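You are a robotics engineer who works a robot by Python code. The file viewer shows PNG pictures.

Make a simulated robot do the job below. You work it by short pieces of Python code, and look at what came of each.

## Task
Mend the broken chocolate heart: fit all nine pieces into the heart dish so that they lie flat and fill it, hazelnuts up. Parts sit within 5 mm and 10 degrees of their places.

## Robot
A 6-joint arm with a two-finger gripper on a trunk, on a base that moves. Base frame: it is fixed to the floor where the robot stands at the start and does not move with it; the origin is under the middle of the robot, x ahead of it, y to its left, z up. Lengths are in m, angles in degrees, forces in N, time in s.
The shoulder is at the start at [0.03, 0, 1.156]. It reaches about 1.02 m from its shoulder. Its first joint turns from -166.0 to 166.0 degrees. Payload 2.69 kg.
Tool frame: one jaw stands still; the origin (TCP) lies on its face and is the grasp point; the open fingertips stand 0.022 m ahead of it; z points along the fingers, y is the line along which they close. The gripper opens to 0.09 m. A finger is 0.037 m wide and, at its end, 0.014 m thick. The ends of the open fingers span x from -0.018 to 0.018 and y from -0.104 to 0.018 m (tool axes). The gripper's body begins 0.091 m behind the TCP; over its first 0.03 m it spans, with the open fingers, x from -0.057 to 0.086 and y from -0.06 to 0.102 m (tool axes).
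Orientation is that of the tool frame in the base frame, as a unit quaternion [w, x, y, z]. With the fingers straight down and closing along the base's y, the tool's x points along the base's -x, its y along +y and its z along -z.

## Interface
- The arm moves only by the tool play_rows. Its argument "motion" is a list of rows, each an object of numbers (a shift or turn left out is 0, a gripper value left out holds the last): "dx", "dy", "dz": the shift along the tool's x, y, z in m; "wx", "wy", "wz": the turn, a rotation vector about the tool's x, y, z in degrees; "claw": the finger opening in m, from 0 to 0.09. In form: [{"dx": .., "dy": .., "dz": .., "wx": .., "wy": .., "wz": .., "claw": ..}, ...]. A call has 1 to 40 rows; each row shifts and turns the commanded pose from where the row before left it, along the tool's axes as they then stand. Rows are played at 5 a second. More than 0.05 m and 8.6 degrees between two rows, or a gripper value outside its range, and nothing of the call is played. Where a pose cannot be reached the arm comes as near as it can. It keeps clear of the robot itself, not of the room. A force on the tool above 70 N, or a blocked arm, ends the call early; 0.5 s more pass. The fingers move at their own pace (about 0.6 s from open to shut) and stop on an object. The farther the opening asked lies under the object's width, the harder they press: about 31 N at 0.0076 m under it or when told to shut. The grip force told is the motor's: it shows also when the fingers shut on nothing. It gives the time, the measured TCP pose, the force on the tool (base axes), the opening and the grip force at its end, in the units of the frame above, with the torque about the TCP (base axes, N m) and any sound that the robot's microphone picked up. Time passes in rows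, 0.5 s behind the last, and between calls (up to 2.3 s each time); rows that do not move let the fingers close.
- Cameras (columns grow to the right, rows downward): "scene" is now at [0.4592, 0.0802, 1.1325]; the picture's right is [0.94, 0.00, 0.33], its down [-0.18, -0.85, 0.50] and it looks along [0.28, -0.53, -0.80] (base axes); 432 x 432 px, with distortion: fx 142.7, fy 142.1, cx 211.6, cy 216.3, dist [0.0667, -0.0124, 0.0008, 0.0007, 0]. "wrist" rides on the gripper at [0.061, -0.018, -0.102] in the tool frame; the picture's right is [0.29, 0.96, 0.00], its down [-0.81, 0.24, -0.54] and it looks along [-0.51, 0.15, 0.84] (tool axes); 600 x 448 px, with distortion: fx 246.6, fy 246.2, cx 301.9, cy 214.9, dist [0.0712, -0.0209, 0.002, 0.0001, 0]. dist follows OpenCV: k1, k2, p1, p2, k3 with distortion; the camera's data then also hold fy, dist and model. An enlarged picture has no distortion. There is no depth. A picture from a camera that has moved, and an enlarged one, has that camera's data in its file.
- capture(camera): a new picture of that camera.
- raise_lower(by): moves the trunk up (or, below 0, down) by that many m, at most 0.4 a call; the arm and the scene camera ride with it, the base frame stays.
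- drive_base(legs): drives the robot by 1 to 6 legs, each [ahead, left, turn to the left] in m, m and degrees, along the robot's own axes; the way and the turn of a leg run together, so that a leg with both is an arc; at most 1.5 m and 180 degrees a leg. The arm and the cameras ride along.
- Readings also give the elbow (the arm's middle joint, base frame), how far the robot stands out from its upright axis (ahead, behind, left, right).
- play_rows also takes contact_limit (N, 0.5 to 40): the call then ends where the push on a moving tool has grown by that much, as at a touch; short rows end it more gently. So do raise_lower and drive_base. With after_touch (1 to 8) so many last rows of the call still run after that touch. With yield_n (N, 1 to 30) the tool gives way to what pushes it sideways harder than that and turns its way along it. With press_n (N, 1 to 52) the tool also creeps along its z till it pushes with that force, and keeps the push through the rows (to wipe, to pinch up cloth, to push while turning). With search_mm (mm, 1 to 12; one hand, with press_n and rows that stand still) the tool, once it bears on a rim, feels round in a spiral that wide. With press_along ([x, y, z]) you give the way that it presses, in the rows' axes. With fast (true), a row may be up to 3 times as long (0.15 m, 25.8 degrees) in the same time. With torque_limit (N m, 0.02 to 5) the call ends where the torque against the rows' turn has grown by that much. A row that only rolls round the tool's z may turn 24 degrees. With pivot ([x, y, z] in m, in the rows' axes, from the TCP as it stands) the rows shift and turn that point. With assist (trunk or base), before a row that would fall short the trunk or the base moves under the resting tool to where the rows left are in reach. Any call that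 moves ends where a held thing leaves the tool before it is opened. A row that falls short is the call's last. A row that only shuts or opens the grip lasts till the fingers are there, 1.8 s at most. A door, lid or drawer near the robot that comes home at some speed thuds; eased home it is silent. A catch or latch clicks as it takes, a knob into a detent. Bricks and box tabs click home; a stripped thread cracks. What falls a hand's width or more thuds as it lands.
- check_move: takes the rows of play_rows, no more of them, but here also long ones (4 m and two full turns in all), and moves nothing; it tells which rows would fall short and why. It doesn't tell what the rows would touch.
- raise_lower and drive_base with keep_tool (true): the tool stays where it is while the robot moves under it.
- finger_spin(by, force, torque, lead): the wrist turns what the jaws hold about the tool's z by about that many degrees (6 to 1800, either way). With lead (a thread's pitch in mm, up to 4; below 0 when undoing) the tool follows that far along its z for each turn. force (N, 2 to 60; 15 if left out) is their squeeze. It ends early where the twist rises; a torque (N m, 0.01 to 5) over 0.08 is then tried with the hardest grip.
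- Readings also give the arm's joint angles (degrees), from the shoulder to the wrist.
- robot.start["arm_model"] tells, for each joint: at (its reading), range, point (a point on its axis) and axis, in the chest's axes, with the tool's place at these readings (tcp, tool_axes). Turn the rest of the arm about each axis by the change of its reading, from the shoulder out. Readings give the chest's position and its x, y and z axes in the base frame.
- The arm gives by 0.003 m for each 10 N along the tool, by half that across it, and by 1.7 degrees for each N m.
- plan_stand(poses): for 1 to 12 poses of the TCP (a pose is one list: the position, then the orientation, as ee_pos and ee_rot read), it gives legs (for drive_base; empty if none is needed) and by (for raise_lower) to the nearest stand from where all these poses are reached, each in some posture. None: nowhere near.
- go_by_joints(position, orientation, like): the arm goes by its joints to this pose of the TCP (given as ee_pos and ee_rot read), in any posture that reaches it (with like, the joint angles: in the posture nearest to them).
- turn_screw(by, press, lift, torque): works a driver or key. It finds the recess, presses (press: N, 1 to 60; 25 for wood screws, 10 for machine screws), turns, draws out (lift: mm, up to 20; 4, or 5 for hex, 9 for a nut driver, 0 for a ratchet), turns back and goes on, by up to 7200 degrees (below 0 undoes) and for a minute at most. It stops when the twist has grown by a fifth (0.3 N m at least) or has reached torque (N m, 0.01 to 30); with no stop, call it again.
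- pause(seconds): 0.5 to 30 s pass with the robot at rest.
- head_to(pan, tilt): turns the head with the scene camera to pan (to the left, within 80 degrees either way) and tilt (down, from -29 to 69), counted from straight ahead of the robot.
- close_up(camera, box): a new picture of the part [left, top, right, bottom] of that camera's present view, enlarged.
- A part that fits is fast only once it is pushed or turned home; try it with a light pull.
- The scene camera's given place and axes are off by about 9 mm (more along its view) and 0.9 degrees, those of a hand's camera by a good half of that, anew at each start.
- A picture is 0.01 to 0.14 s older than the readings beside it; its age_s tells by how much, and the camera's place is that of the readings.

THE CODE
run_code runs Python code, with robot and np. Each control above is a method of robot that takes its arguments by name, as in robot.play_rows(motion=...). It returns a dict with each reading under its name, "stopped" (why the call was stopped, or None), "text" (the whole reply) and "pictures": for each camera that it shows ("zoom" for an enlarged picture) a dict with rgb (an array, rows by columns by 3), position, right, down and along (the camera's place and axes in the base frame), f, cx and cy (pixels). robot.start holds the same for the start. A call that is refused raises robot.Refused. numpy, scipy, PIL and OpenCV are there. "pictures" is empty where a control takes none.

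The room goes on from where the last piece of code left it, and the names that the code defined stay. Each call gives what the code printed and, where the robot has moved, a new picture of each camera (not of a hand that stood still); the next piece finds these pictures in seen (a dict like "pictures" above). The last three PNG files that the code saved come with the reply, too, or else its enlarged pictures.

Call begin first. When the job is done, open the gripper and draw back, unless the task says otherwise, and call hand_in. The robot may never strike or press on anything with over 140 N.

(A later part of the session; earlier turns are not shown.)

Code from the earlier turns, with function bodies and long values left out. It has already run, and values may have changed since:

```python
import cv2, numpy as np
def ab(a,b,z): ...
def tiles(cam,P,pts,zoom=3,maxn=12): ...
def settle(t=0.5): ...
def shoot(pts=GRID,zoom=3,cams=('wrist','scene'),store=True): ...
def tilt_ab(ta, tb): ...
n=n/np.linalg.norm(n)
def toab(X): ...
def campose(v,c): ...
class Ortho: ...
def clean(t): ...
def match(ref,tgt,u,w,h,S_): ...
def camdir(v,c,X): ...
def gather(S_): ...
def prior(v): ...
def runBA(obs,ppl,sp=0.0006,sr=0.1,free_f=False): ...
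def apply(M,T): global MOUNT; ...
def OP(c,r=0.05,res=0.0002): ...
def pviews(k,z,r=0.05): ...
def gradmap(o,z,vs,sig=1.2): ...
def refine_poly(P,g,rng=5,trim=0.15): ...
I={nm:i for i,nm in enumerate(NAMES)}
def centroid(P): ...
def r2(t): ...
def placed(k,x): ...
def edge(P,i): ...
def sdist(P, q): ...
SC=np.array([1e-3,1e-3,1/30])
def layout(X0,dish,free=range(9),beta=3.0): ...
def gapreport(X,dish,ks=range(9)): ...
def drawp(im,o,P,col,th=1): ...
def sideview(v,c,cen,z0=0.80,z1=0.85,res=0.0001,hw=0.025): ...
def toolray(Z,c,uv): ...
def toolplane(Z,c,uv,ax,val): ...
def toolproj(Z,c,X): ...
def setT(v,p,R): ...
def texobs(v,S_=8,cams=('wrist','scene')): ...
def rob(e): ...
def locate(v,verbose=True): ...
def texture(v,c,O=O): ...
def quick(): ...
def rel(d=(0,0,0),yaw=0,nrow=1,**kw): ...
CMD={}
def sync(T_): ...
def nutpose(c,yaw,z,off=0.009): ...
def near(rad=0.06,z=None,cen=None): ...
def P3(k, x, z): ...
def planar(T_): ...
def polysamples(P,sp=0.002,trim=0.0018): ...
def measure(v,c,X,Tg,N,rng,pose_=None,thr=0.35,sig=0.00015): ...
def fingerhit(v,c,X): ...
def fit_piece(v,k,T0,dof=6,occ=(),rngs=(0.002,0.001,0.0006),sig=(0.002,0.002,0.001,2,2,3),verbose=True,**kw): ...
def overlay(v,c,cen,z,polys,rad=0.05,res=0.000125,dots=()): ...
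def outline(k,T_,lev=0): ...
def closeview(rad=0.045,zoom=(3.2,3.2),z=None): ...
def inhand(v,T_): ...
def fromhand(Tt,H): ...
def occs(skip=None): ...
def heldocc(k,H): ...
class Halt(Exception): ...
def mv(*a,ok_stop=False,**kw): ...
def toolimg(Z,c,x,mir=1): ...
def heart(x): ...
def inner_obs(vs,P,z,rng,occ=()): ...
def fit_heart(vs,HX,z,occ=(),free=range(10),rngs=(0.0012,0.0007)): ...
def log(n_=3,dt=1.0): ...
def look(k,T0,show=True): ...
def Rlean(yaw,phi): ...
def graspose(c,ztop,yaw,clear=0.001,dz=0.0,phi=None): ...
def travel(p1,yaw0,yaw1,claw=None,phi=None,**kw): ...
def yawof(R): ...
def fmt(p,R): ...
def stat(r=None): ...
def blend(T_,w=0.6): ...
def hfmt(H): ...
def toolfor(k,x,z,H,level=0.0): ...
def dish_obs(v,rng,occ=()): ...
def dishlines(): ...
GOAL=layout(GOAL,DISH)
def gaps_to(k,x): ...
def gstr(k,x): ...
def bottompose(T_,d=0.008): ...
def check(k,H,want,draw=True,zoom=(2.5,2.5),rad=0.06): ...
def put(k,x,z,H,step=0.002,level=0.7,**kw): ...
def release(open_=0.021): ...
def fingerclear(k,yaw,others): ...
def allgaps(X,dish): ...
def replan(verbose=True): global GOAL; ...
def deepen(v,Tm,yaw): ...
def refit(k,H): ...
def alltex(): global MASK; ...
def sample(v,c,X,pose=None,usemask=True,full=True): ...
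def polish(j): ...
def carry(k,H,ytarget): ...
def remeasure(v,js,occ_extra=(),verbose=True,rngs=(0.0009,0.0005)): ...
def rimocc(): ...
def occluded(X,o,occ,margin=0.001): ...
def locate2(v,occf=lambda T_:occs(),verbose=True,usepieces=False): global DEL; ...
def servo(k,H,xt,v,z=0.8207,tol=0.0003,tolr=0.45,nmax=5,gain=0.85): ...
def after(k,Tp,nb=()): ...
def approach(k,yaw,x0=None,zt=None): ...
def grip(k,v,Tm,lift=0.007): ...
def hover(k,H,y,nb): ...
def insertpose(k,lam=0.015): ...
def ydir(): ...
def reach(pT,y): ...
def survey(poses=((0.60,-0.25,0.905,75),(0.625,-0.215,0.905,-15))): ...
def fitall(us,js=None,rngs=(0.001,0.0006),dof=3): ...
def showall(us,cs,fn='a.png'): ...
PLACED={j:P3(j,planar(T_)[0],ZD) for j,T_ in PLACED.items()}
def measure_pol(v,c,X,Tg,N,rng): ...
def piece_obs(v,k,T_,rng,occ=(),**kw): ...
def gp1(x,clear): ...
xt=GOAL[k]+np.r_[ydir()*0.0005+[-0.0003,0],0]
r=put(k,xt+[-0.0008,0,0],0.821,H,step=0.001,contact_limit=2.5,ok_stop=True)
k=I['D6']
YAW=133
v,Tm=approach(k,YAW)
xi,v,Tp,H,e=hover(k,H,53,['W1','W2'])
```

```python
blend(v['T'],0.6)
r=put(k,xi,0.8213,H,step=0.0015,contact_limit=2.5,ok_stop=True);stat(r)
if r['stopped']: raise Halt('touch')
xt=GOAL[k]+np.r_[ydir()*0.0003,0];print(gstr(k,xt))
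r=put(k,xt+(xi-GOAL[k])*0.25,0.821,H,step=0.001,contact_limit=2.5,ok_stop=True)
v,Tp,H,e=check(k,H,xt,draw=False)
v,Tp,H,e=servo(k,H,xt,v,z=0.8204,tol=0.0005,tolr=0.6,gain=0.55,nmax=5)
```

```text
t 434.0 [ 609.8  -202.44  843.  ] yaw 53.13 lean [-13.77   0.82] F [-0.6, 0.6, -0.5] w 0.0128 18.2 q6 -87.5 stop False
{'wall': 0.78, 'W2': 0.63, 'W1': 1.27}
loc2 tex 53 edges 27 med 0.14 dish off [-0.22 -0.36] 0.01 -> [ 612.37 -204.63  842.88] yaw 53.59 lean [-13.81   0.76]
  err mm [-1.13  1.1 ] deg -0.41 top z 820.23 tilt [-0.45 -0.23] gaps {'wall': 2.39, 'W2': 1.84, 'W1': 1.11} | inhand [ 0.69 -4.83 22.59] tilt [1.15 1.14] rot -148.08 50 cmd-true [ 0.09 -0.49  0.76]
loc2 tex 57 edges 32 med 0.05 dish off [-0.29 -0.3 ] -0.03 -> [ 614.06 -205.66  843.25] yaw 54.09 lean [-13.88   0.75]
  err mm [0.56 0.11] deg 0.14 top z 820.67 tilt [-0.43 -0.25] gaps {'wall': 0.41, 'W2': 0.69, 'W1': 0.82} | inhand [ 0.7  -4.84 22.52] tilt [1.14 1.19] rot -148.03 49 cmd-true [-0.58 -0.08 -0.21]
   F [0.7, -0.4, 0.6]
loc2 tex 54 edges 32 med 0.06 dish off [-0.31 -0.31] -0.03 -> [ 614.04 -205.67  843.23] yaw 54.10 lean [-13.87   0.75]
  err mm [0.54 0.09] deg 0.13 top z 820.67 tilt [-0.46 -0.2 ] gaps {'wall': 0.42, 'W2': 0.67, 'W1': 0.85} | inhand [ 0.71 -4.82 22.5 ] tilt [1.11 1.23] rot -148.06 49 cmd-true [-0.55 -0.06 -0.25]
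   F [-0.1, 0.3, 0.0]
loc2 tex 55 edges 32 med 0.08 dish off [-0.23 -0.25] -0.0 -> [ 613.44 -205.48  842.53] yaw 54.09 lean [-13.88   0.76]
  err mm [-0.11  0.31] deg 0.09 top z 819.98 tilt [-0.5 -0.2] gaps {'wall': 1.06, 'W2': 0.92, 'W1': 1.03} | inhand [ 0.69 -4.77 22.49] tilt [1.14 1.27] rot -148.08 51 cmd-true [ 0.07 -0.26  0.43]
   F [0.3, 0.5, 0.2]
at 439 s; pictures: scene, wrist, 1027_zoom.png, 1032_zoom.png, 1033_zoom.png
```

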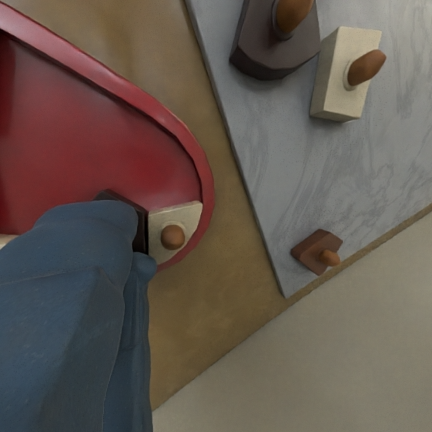

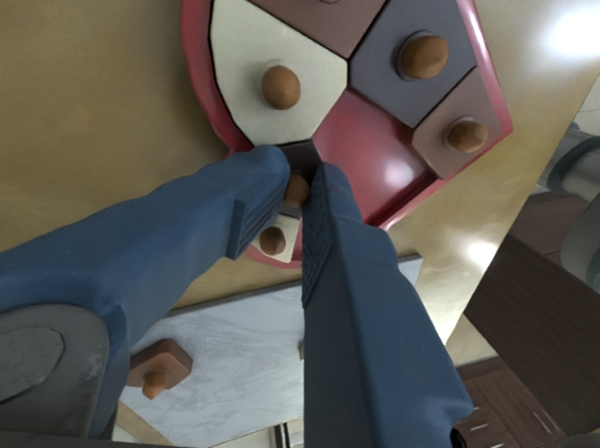

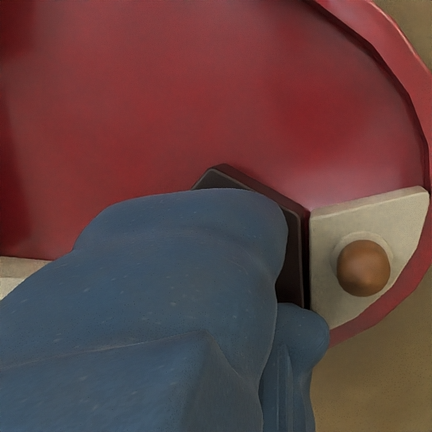

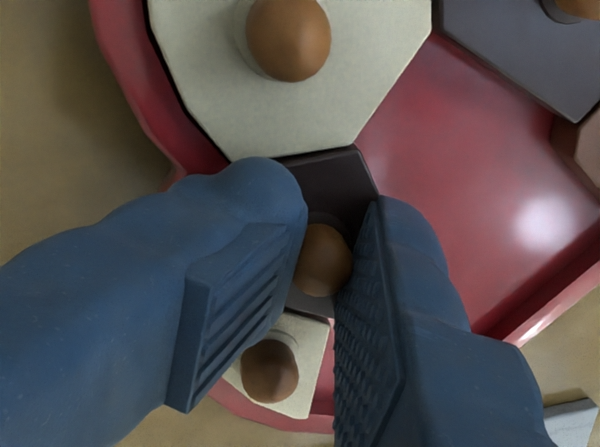

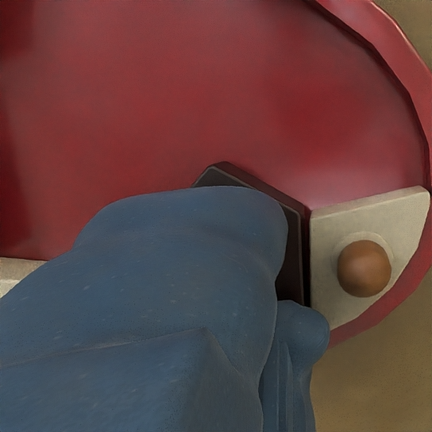

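```python
release();v=after(k,Tp,[])
us=survey(((0.565,-0.19,0.92,75),(0.635,-0.21,0.92,-15)));fitall(us);showall(us,['wrist','wrist']);replan()
k=I['M3'];print([(y,round(fingerclear(k,y,list(PLACED))[0],1)) for y in range(-185,-135,5)],gstr(k,insertpose(k)))
```

```text
t 440.2 [ 613.61 -205.17  841.9 ] yaw 53.88 lean [-13.98   0.63] F [-0.1, -0.1, 1.8] w 0.0206 0.1 q6 -88.3 stop False
loc2 tex 73 edges 32 med 0.1 dish off [-0.29 -0.32] 0.04 -> [ 610.75 -204.9   867.9 ] yaw 53.80 lean [-13.97   0.66]
  re D6 [ 0.17  0.11 -1.53] 85 4 {'wall': 0.55, 'W2': 1.05, 'W1': 1.3}
D6 vs goal [ 0.15  0.4  -1.44]
loc2 tex 109 edges 95 med 0.1 dish off [-0.25 -0.3 ] 0.0 -> [ 563.71 -190.01  920.94] yaw 74.69 lean [ 0.16 -0.11]
loc2 tex 161 edges 89 med 0.09 dish off [-0.48 -0.37] 0.01 -> [ 635.83 -210.61  920.23] yaw -14.99 lean [0.21 0.19]
M7 vs nominal [-1.1  -0.07  0.1 ] 110 [0, 1, 2, 3] {'wall': -0.1, 'D4': 1.5}
D4 vs nominal [-0.71 -0.58 -1.09] 178 [0, 1, 2, 4] {'wall': -0.66, 'M7': 1.51, 'M5': 1.16, 'W2': 1.77}
M5 vs nominal [-0.23  0.05 -0.88] 25 [6, 7] {'wall': 0.99, 'D4': 1.18, 'W2': 0.26}
W2 vs nominal [-0.07 -0.74 -1.42] 198 [0, 1, 2, 3, 4, 5, 6, 7] {'wall': 0.9, 'D4': 1.77, 'M5': 0.26, 'D6': 0.91}
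W1 vs nominal [ 1.13 -1.24 -1.75] 168 [0, 1, 2, 3, 4, 5] {'wall': 0.03, 'D6': 1.35}
D6 vs nominal [-0.02 -0.96 -2.44] 219 [0, 1, 2, 3, 4, 5] {'wall': 0.25, 'W2': 0.91, 'W1': 1.35}
{'M3-W2': 0.84, 'M3-D6': 0.93, 'M3-D4': 0.66, 'M3-W8': 1.67, 'D4-M7': 1.51, 'D4-M5': 1.18, 'W8-D9': 1.87, 'D6-W1': 1.35, 'W2-D6': 0.91, 'D4-W2': 1.77, 'M5-W2': 0.26, 'M3-M7': 2.24, 'W8-M7': 0.96, 'M3-D9': 1.69, 'D9-D6': 1.17, 'D9-W1': 2.38}
{'W1': 0.03, 'W2': 0.9, 'M3': 28.08, 'D4': -0.66, 'M5': 0.99, 'D6': 0.25, 'M7': -0.1, 'W8': 0.91, 'D9': 1.25}
off nominal {'W1': (1.7, -1.8), 'W2': (0.7, -1.4), 'M3': (1.2, -1.6), 'D4': (0.9, -1.1), 'M5': (0.2, -0.9), 'D6': (1.0, -2.4), 'M7': (1.1, 0.1), 'W8': (1.2, -0.3), 'D9': (0.6, -0.8)}
[(-185, np.float64(4.9)), (-180, np.float64(6.6)), (-175, np.float64(8.8)), (-170, np.float64(11.0)), (-165, np.float64(13.0)), (-160, np.float64(13.7)), (-155, np.float64(12.6)), (-150, np.float64(11.3)), (-145, np.float64(9.7)), (-140, np.float64(7.8))] {'wall': 28.9, 'M7': 1.32, 'D4': 1.61, 'W2': 2.93, 'D6': 1.21}
at 449 s; pictures: scene, wrist, a.png
```

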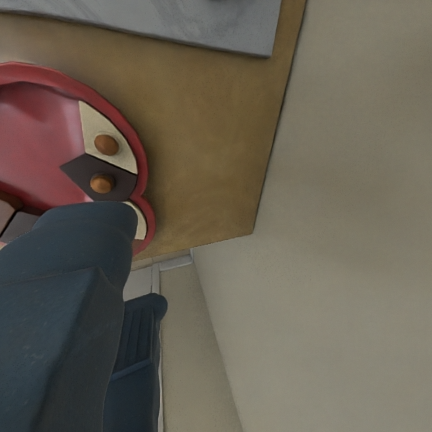

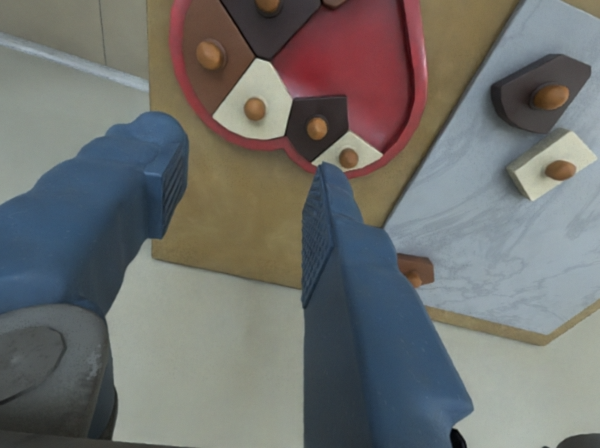

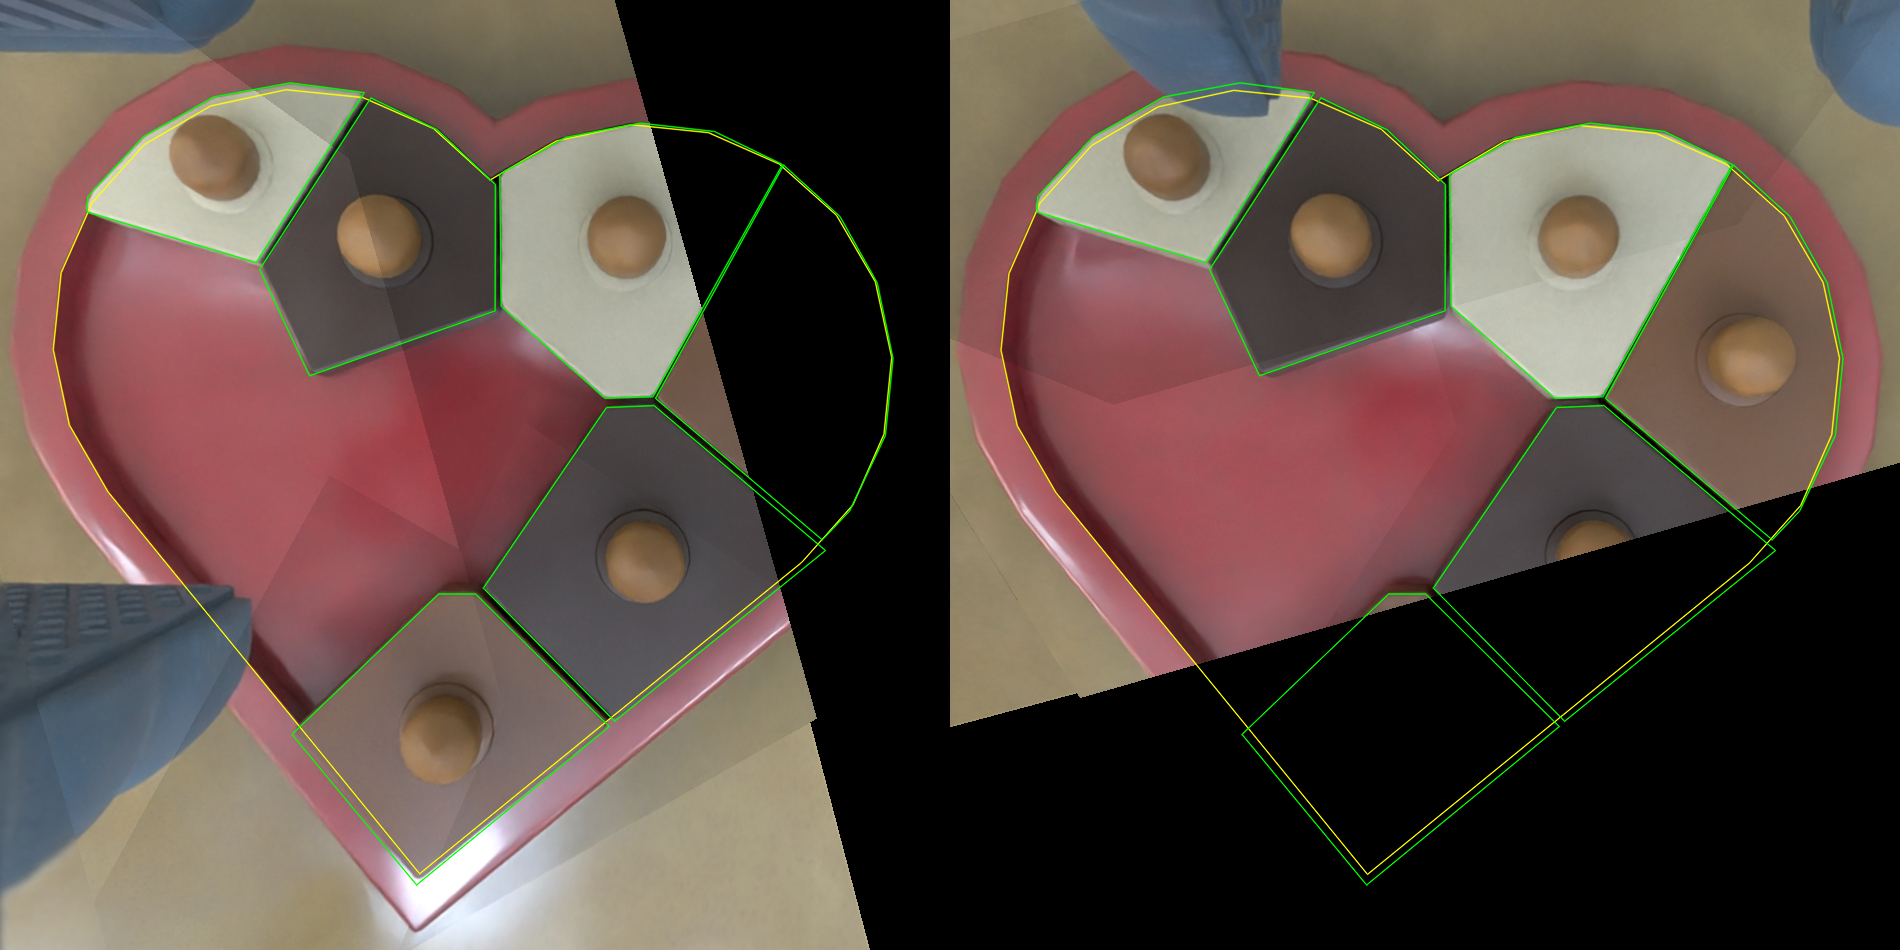

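```python
k=I['M3'];YAW=-2
for lam in [0.015,0.006,0.003]:
    xi=insertpose(k,lam);print(lam,np.round((xi-GOAL[k])/SC,2),gstr(k,xi))
travel(ab(0.68,-0.08,0.895),CMD['yaw'],YAW,claw=0.022)
v,Tm=approach(k,YAW);H=grip(k,v,Tm)
```

```text
0.015 [-0.85  1.97 -0.25] {'wall': 28.9, 'M7': 1.32, 'D4': 1.61, 'W2': 2.93, 'D6': 1.21}
0.006 [-0.88  2.09 -0.29] {'wall': 28.93, 'M7': 1.29, 'D4': 1.67, 'W2': 3.05, 'D6': 1.21}
0.003 [-0.89  2.13 -0.3 ] {'wall': 28.94, 'M7': 1.28, 'D4': 1.7, 'W2': 3.09, 'D6': 1.21}
loc n Counter({'wrist': 97, 'scene': 26}) med 0.16 d [-0.33  0.3   0.12] [-0.02  0.04  0.01] -> [743.72 -50.6  861.8 ] yaw -1.97 lean [-12.98  -0.17]
seen vs map [-0.01 -0.02  0.19] 166
t 456.2 [743.09 -50.56 841.7 ] yaw -2.09 lean [-13.1   -0.11] F [-1.5, 0.0, 2.4] w 0.0216 0.2 q6 -28.6 stop False
inhand [-0.02 -5.8  23.19] tilt [-0.08 -0.01] rot -12.49 F [0.0, -0.9, 2.7]
t 458.3 [741.75 -51.33 840.3 ] yaw -1.94 lean [-13.32   0.23] F [-1.1, 0.1, 3.4] w 0.0131 20.3 q6 -28.7 stop False
t 459.7 [742.39 -50.64 846.8 ] yaw -2.06 lean [-13.21   0.12] F [-0.2, -0.1, -0.4] w 0.013 20.1 q6 -28.6 stop False
M3 n {('w', 0): 10, ('w', 3): 4, ('w', 4): 33, ('w', 2): 2, ('s', 1): 4, ('s', 2): 5, ('s', 5): 7, ('s', 0): 52} med 0.07 
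   ab [744.04 -56.16] th 0.05 z 824.8 tilt [0.11 1.36] +- [0.07 0.11 0.17 0.72 0.54 0.22]
inhand [-0.89 -4.71 22.04] tilt [-0.17  1.53] rot -12.69
at 460 s; pictures: scene, wrist, a.png
```

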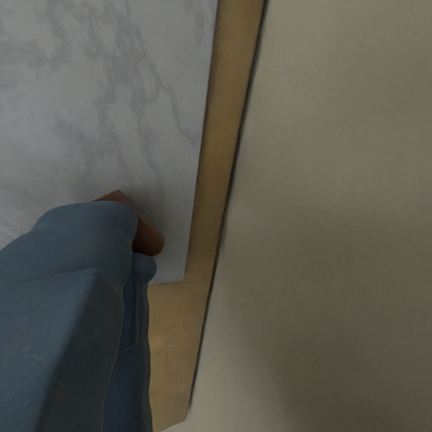

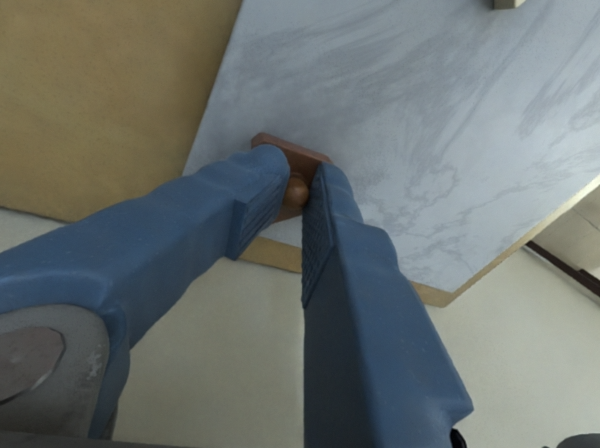

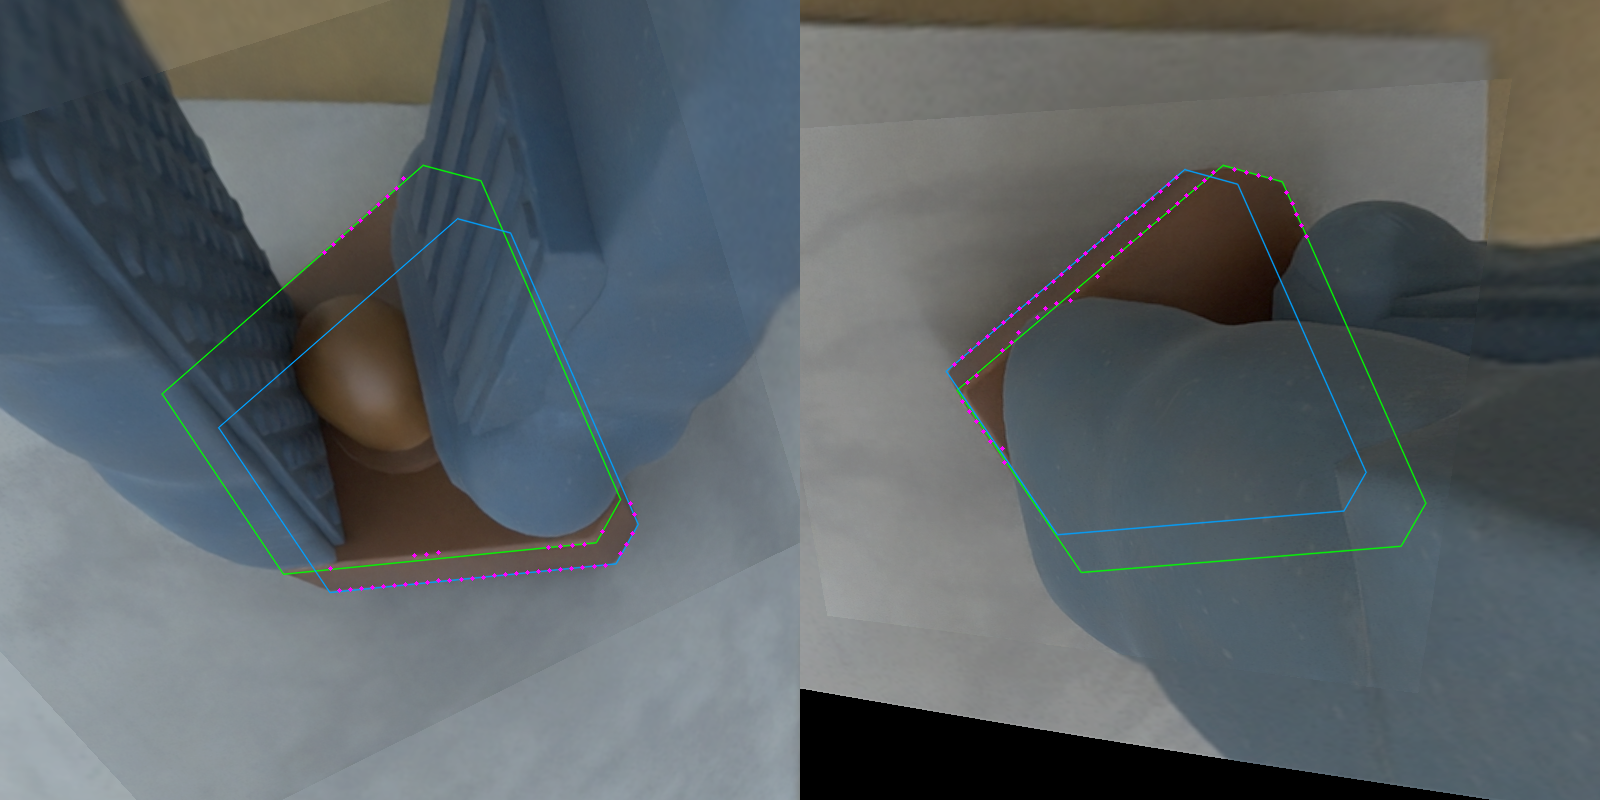

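```python
p=CMD['p'].copy();p[2]=0.884;mv(p-n*0.02,step=0.008);mv(p-n*0.08,step=0.015)
xi,v,Tp,H,e=hover(k,H,-168,['D6','W2','D4','M7'])
```

```text
t 469.0 [ 579.65 -224.29  881.1 ] yaw -167.42 lean [-13.38  -0.2 ] F [-0.8, -0.3, -1.0] w 0.013 20.1 q6 153.9 stop False
loc2 tex 41 edges 20 med 0.07 dish off [-0.41 -0.21] -0.0 -> [ 579.61 -224.02  881.88] yaw -167.41 lean [-13.32  -0.11]
  re D6 [ 0.31 -0.09 -0.93] 56 4 {'wall': -0.16, 'W2': 0.62, 'W1': 0.97}
  re W2 [-0.09  0.19 -0.15] 84 5 {'wall': 1.08, 'D4': 1.68, 'M5': 0.3, 'D6': 0.46}
  re D4 [-0.5  -0.15  0.  ] 84 4 {'wall': -1.11, 'M7': 1.27, 'M5': 1.46, 'W2': 2.18}
  re M7 [-0.09 -0.83 -0.92] 43 3 {'wall': -0.86, 'D4': 0.9}
ins [-0.51  1.79 -0.43] {'wall': 28.97, 'M7': 1.44, 'D4': 1.68, 'W2': 2.61, 'D6': 1.4} goal {'wall': 28.43, 'M7': 2.03, 'D4': 0.81, 'W2': 0.84, 'D6': 1.28} finger clear (np.float64(12.198425020761512), 'D4')
loc2 tex 30 edges 17 med 0.03 dish off [-0.37 -0.34] -0.02 -> [ 581.31 -223.3   857.39] yaw -167.88 lean [-13.82   0.31]
  err mm [-0.32  0.67] deg -0.21 top z 834.83 tilt [ 0.31 -0.54] gaps {'wall': 29.3, 'M7': 1.1, 'D4': 1.98, 'W2': 3.26, 'D6': 1.55} | inhand [-1.11 -4.53 22.49] tilt [0.34 1.44] rot -12.92 129 cmd-true [ 0.29 -0.77 -0.26]
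at 472 s; pictures: scene, wrist, a.png
```

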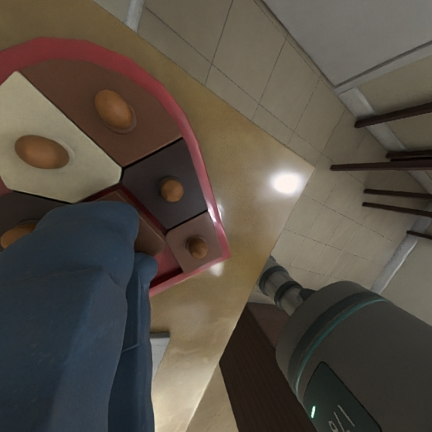

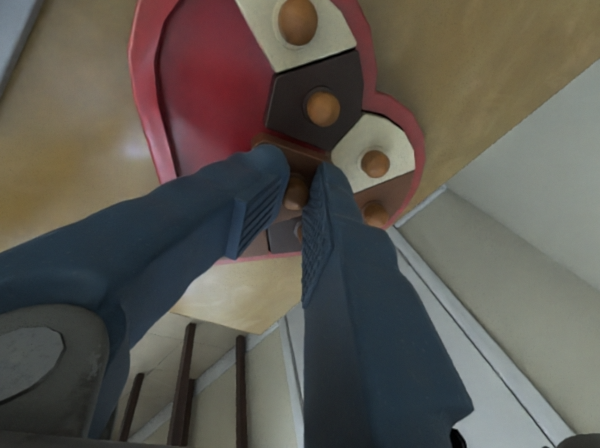

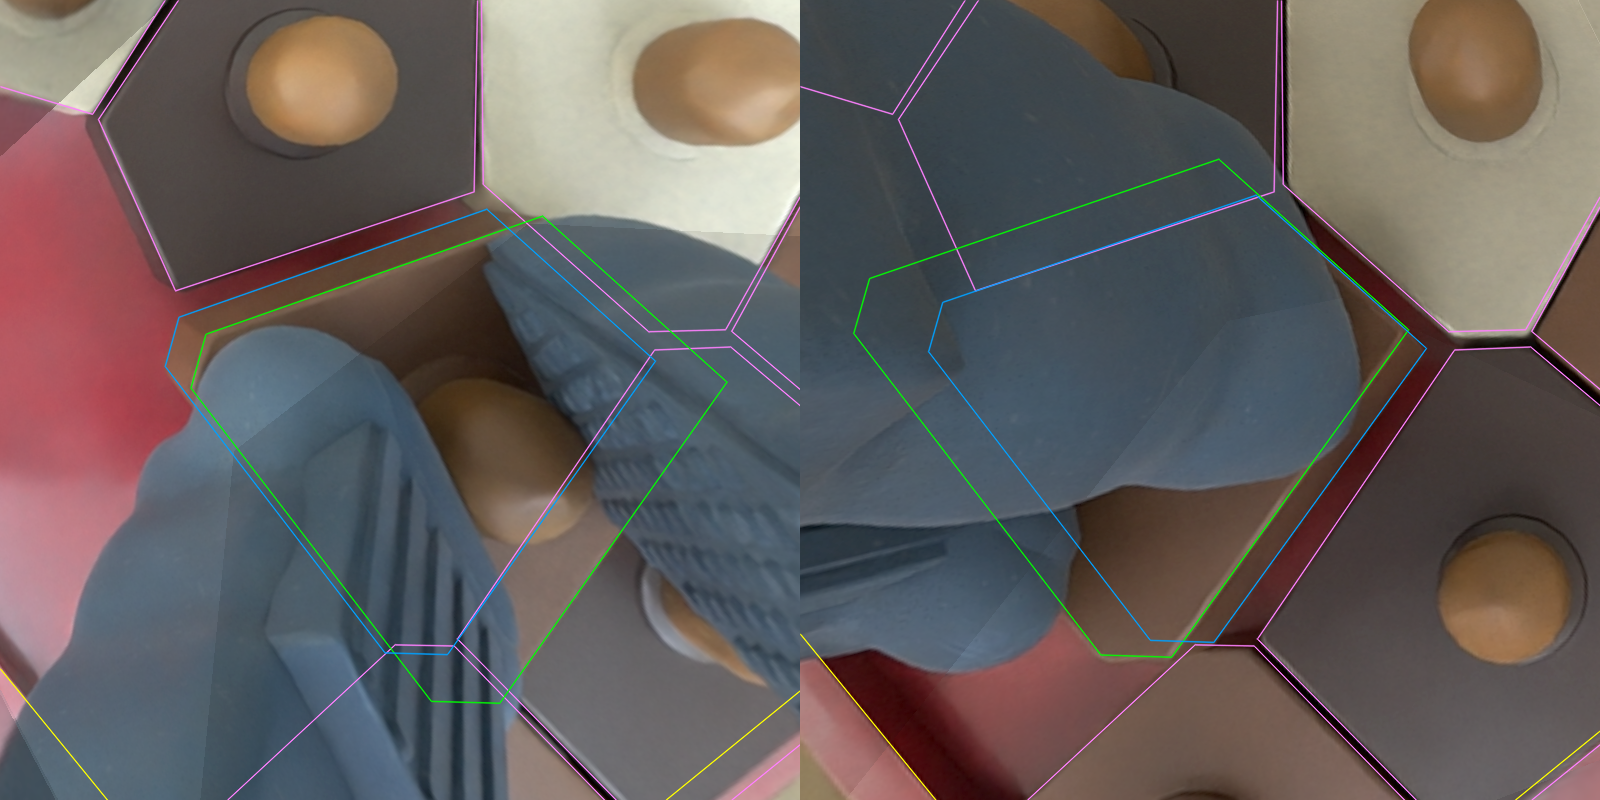

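```python
blend(v['T'],0.6);xi2=xi+[0.0002,0.0002,0]
r=put(k,xi2,0.833,H,step=0.001,contact_limit=2.5)
v,Tp,H,e=check(k,H,xi2,draw=False)
if min(gstr(k,bottompose(Tp)).values())>0.7:
    blend(v['T'],0.4)
    r=put(k,xi2,0.8213,H,step=0.001,contact_limit=2.5,ok_stop=True);stat(r)
    v,Tp,H,e=check(k,H,xi2)
```

```text
loc2 tex 28 edges 31 med 0.05 dish off [-0.3  -0.47] -0.03 -> [ 580.97 -223.28  855.44] yaw -167.85 lean [-13.85   0.36]
  err mm [-0.84  0.48] deg -0.21 top z 832.78 tilt [ 0.55 -0.38] gaps {'wall': 29.62, 'M7': 0.77, 'D4': 1.8, 'W2': 3.51, 'D6': 1.86} | inhand [-1.09 -4.52 22.59] tilt [0.68 1.43] rot -12.95 129 cmd-true [ 0.85 -0.38  0.12]
t 475.7 [ 580.52 -224.47  843.3 ] yaw -167.82 lean [-13.89   0.25] F [0.3, 0.2, -0.4] w 0.013 19.9 q6 159.1 stop False
loc2 tex 26 edges 29 med 0.1 dish off [-0.23 -0.47] -0.07 -> [ 581.4  -224.18  843.84] yaw -167.87 lean [-13.88   0.35]
  err mm [-0.55 -0.33] deg 0.04 top z 821.14 tilt [ 0.6  -0.37] gaps {'wall': 29.31, 'M7': 1.1, 'D4': 1.39, 'W2': 2.79, 'D6': 1.76} | inhand [-1.16 -4.67 22.63] tilt [0.72 1.48] rot -12.68 31 cmd-true [0.33 0.48 0.13]
at 476 s; pictures: scene, wrist, a.png
```

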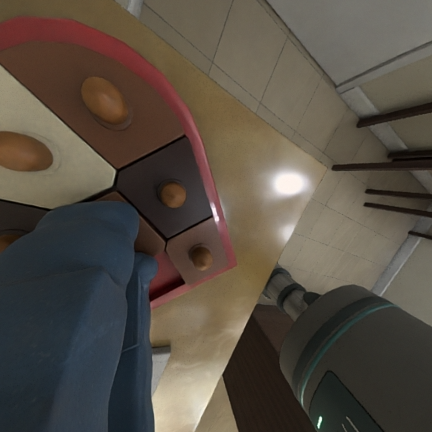

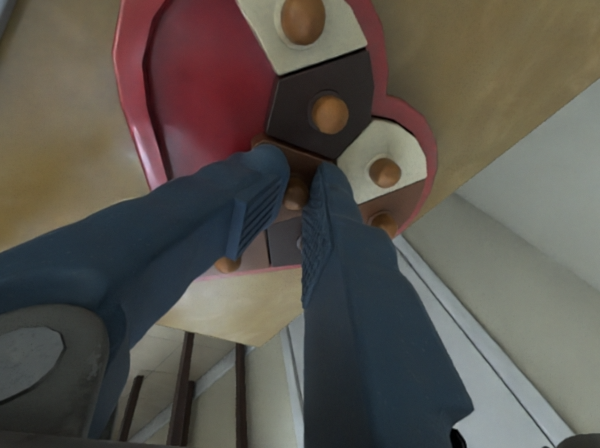

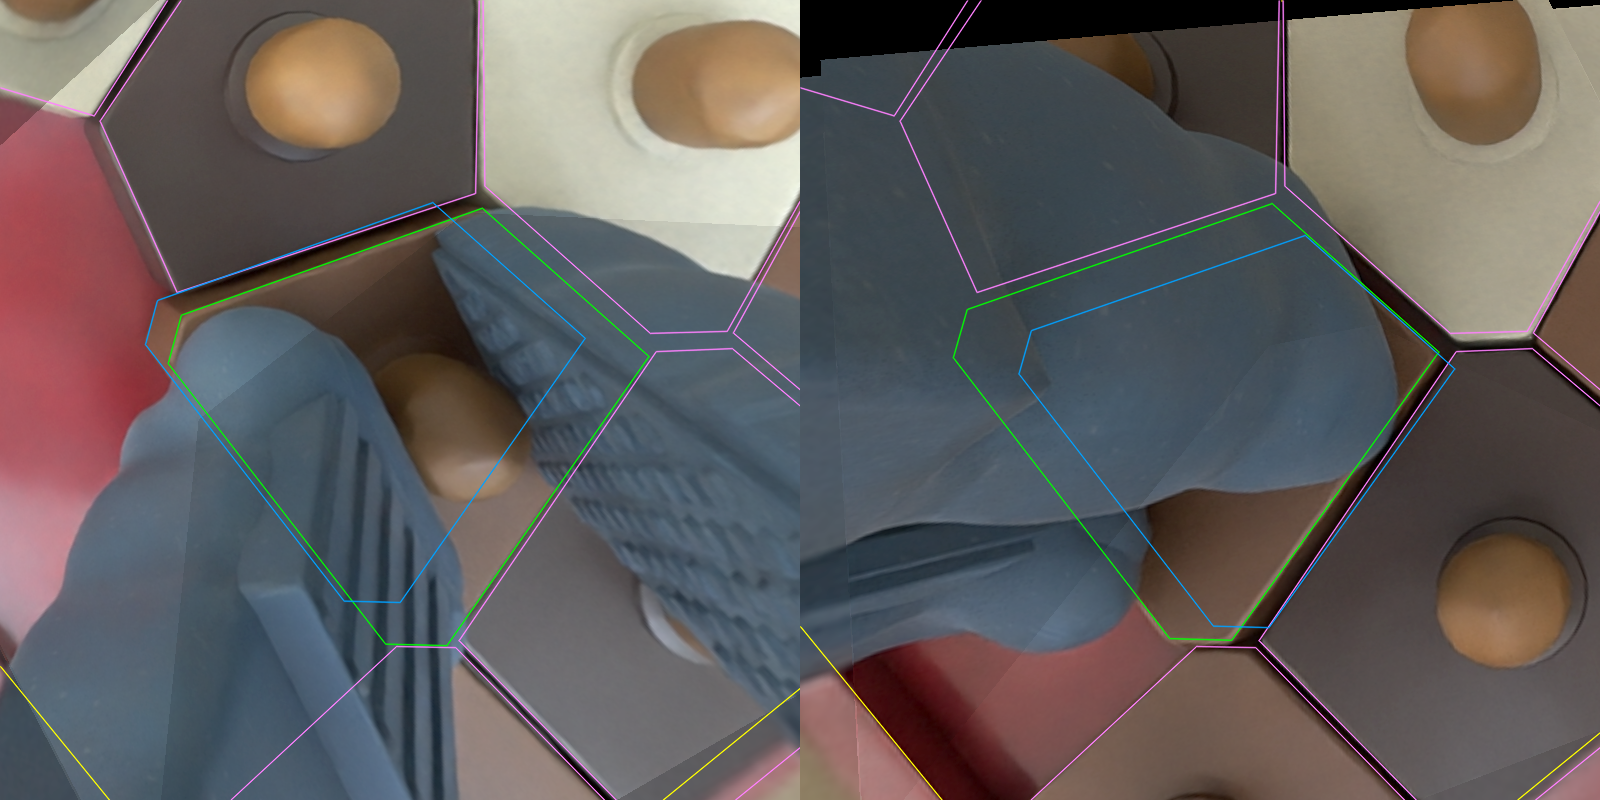

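```python
xt=GOAL[k]+np.r_[ydir()*0.0006,0];print(gstr(k,xt))
v,Tp,H,e=servo(k,H,xt,v,z=0.8204,tol=0.0005,tolr=0.6,gain=0.55,nmax=5)
release();v=after(k,Tp,[])
us=survey(((0.60,-0.17,0.92,-105),(0.60,-0.20,0.92,-15),(0.565,-0.19,0.92,75)));fitall(us,rngs=(0.0013,0.0007));showall(us[1:],['wrist','wrist']);replan()
```

```text
{'wall': 28.22, 'M7': 2.31, 'D4': 0.53, 'W2': 0.28, 'D6': 1.21}
loc2 tex 27 edges 30 med 0.05 dish off [-0.18 -0.51] -0.04 -> [ 582.6  -225.79  842.49] yaw -166.87 lean [-14.23   0.75]
  err mm [0.19 0.51] deg 0.26 top z 819.72 tilt [ 0.08 -0.27] gaps {'wall': 27.92, 'M7': 2.49, 'D4': 1.16, 'W2': 0.39, 'D6': 0.78} | inhand [-1.23 -4.76 22.66] tilt [0.7  1.51] rot -12.62 29 cmd-true [-0.14 -0.51  0.63]
   F [0.0, 0.2, -0.1]
loc2 tex 26 edges 30 med 0.05 dish off [-0.12 -0.51] -0.06 -> [ 582.39 -225.97  843.49] yaw -167.08 lean [-14.11   0.42]
  err mm [-0.2   0.31] deg 0.06 top z 820.77 tilt [ 0.49 -0.24] gaps {'wall': 28.37, 'M7': 2.1, 'D4': 0.69, 'W2': 0.62, 'D6': 1.27} | inhand [-1.24 -4.75 22.62] tilt [0.74 1.54] rot -12.62 29 cmd-true [ 0.17 -0.37 -0.34]
   F [1.2, 0.6, 0.4]
t 480.6 [ 582.15 -226.73  842.8 ] yaw -167.11 lean [-14.04   0.38] F [-0.7, 0.7, -1.0] w 0.0206 0.0 q6 158.5 stop False
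loc2 tex 33 edges 40 med 0.09 dish off [-0.25 -0.55] -0.05 -> [ 583.8  -228.2   867.67] yaw -167.05 lean [-13.97   0.36]
  re M3 [ 0.47  0.68 -0.43] 62 4 {'wall': 28.08, 'M7': 2.36, 'D4': 1.53, 'W2': 1.22, 'D6': 0.78}
M3 vs goal [ 0.35  0.81 -0.38]
loc2 tex 122 edges 103 med 0.07 dish off [-0.4  -0.44] 0.03 -> [ 600.85 -169.47  920.45] yaw -105.17 lean [ 0.32 -0.17]
loc2 tex 146 edges 71 med 0.04 dish off [-0.49 -0.39] 0.06 -> [ 600.73 -200.38  920.1 ] yaw -15.05 lean [-0.14 -0.04]
loc2 tex 104 edges 88 med 0.09 dish off [-0.23 -0.36] 0.01 -> [ 565.29 -189.59  920.41] yaw 74.81 lean [-0.19 -0.14]
M7 vs nominal [-0.77 -0.04  0.27] 352 [0, 1, 2, 3, 4] {'wall': 0.09, 'D4': 1.34, 'M3': 1.81}
D4 vs nominal [-0.43 -0.26 -0.68] 283 [0, 1, 2, 3, 4] {'wall': -0.06, 'M7': 1.34, 'M5': 0.77, 'W2': 1.45, 'M3': 0.27}
M5 vs nominal [-0.31  0.24 -0.96] 140 [0, 1, 2, 3, 4, 5, 6, 7] {'wall': 1.09, 'D4': 0.76, 'W2': 0.22}
W2 vs nominal [-0.08 -0.67 -1.48] 304 [0, 1, 2, 3, 4, 5, 6, 7] {'wall': 0.95, 'D4': 1.45, 'M5': 0.22, 'D6': 0.96, 'M3': 1.2}
W1 vs nominal [ 1.11 -1.26 -1.83] 346 [0, 1, 2, 3, 4, 5] {'wall': 0.06, 'D6': 1.29}
D6 vs nominal [ 0.09 -0.89 -2.19] 293 [0, 1, 2, 3, 4, 5] {'wall': 0.25, 'W2': 0.96, 'W1': 1.3, 'M3': 1.12}
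M3 vs nominal [-0.16 -0.72 -2.06] 485 [0, 1, 2, 3, 4, 5] {'wall': 28.16, 'M7': 1.81, 'D4': 0.26, 'W2': 1.2, 'D6': 1.12}
{'M3-W2': 1.2, 'M3-D6': 1.12, 'M3-D4': 0.26, 'M3-W8': 1.38, 'D4-M7': 1.34, 'D4-M5': 0.76, 'W8-D9': 1.84, 'D6-W1': 1.3, 'W2-D6': 0.96, 'D4-W2': 1.45, 'M5-W2': 0.22, 'M3-M7': 1.81, 'W8-M7': 0.98, 'M3-D9': 1.48, 'D9-D6': 1.26, 'D9-W1': 2.18}
{'W1': 0.06, 'W2': 0.95, 'M3': 28.16, 'D4': -0.06, 'M5': 1.09, 'D6': 0.25, 'M7': 0.09, 'W8': 0.72, 'D9': 1.24}
off nominal {'W1': (1.7, -1.8), 'W2': (0.7, -1.5), 'M3': (0.7, -2.1), 'D4': (0.5, -0.7), 'M5': (0.4, -1.0), 'D6': (0.9, -2.2), 'M7': (0.8, 0.3), 'W8': (0.9, -0.3), 'D9': (0.4, -0.8)}
at 493 s; pictures: scene, wrist, a.png
```

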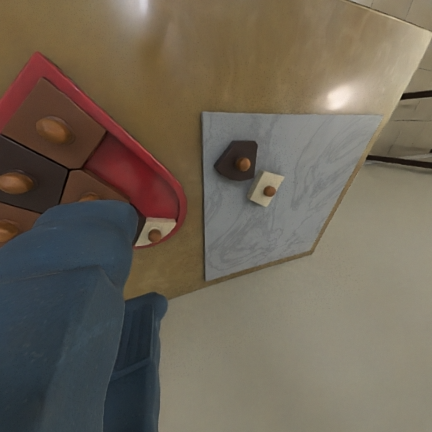

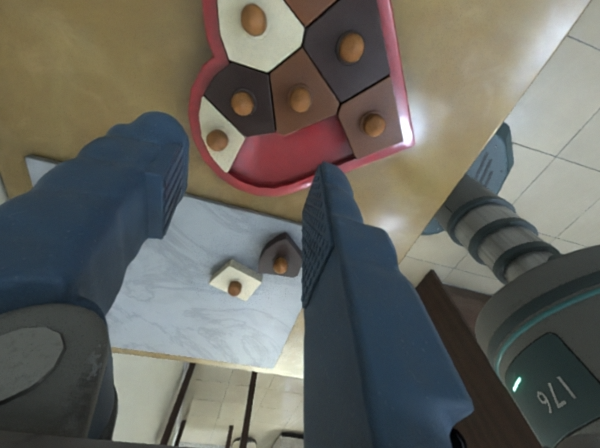

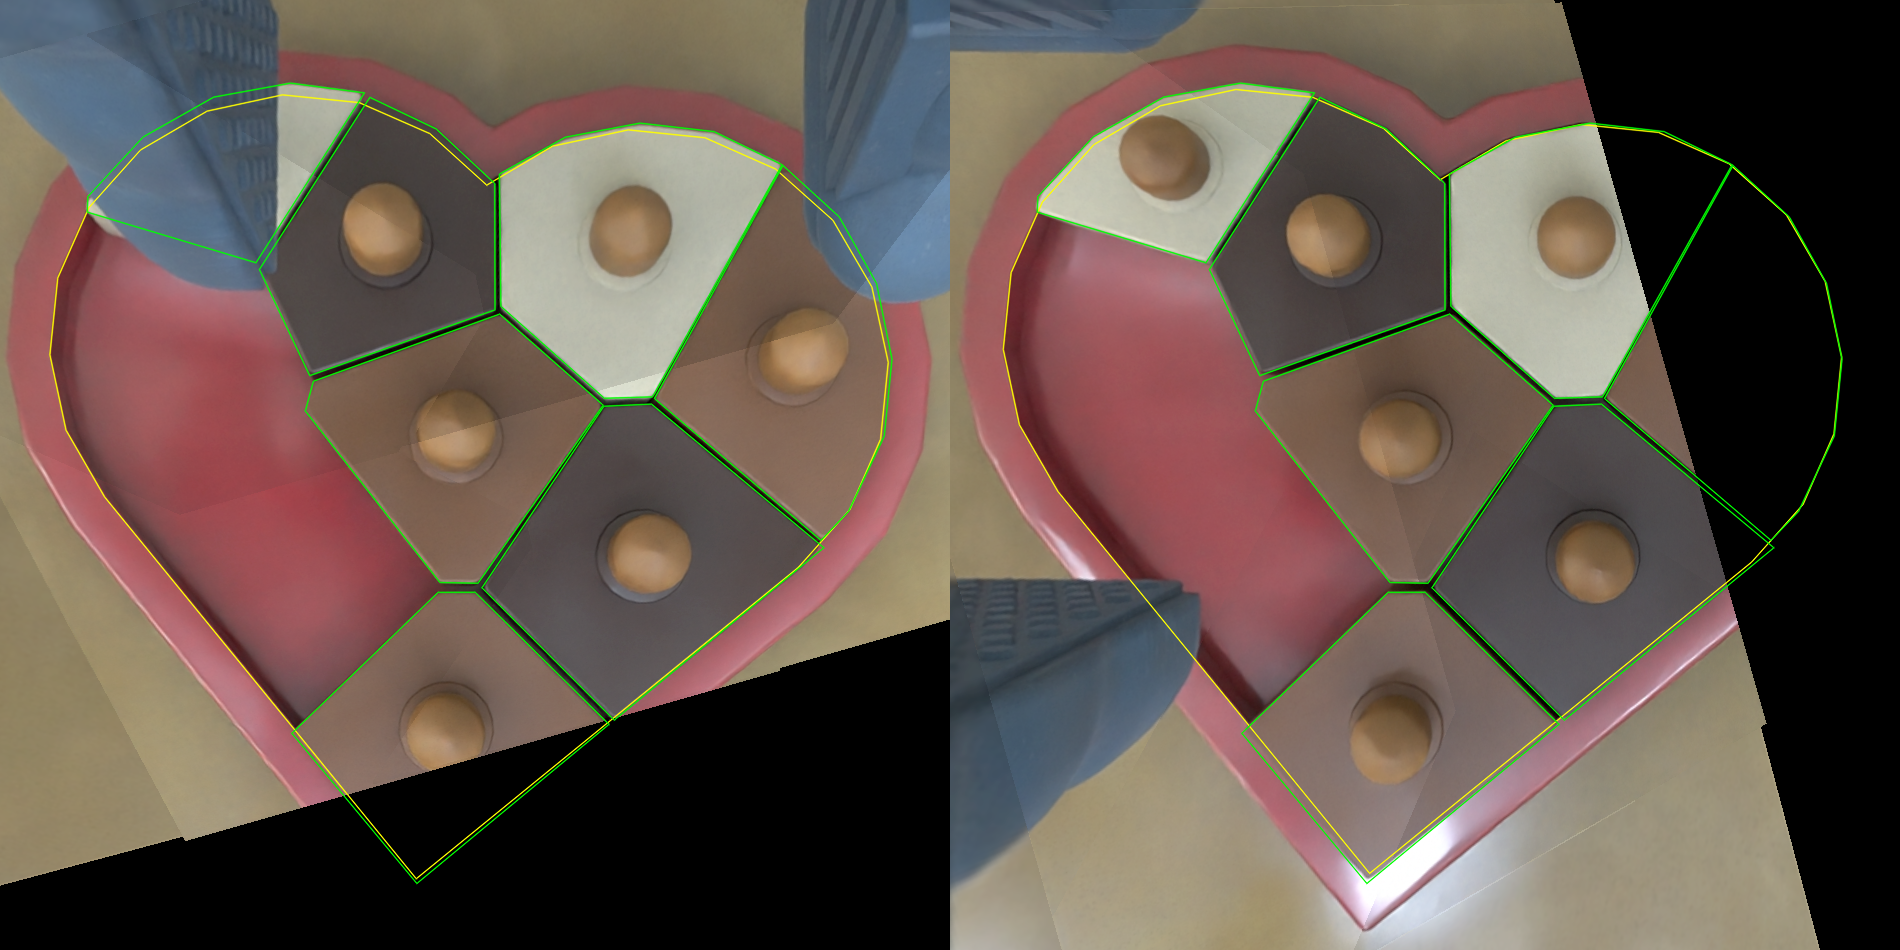

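```python
k=I['W8'];YAW=60
print([(y,round(fingerclear(k,y,list(PLACED))[0],1)) for y in range(95,140,5)])
travel(ab(0.56,-0.02,0.90),CMD['yaw'],YAW,claw=0.022)
v,Tm=approach(k,YAW);H=grip(k,v,Tm)
```

```text
[(95, np.float64(6.9)), (100, np.float64(8.4)), (105, np.float64(9.6)), (110, np.float64(10.5)), (115, np.float64(11.0)), (120, np.float64(11.2)), (125, np.float64(11.0)), (130, np.float64(10.5)), (135, np.float64(9.6))]
loc n Counter({'scene': 91, 'wrist': 28}) med 0.12 d [ 0.28  0.16 -0.25] [-0.06  0.   -0.02] -> [555.27  42.57 860.64] yaw 60.48 lean [-12.49   0.22]
too few edges
seen vs map [-0. -0.  0.] 3
t 501.1 [556.14  40.59 842.6 ] yaw 60.05 lean [-13.12  -0.02] F [0.5, -0.1, -0.4] w 0.0215 0.0 q6 -77.0 stop False
inhand [-0.89 -5.51 23.32] tilt [0.15 0.06] rot -74.65 F [0.5, -0.9, 0.8]
 deeper inhand [-0.77 -6.44 22.02] tilt [0.15 0.08] rot -74.65 [0.2, 0.1, -0.3]
t 504.0 [555.93  39.81 839.2 ] yaw 59.96 lean [-13.34   0.13] F [0.2, -0.3, 0.5] w 0.0085 0.1 q6 -77.0 stop False
t 505.4 [555.81  41.43 845.5 ] yaw 59.96 lean [-13.34   0.13] F [-0.2, -0.2, 1.4] w 0.0085 0.1 q6 -77.0 stop False
too few edges
inhand [-0.77 -4.8  21.52] tilt [0.15 0.08] rot -74.65
at 506 s; pictures: scene, wrist, a.png
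```

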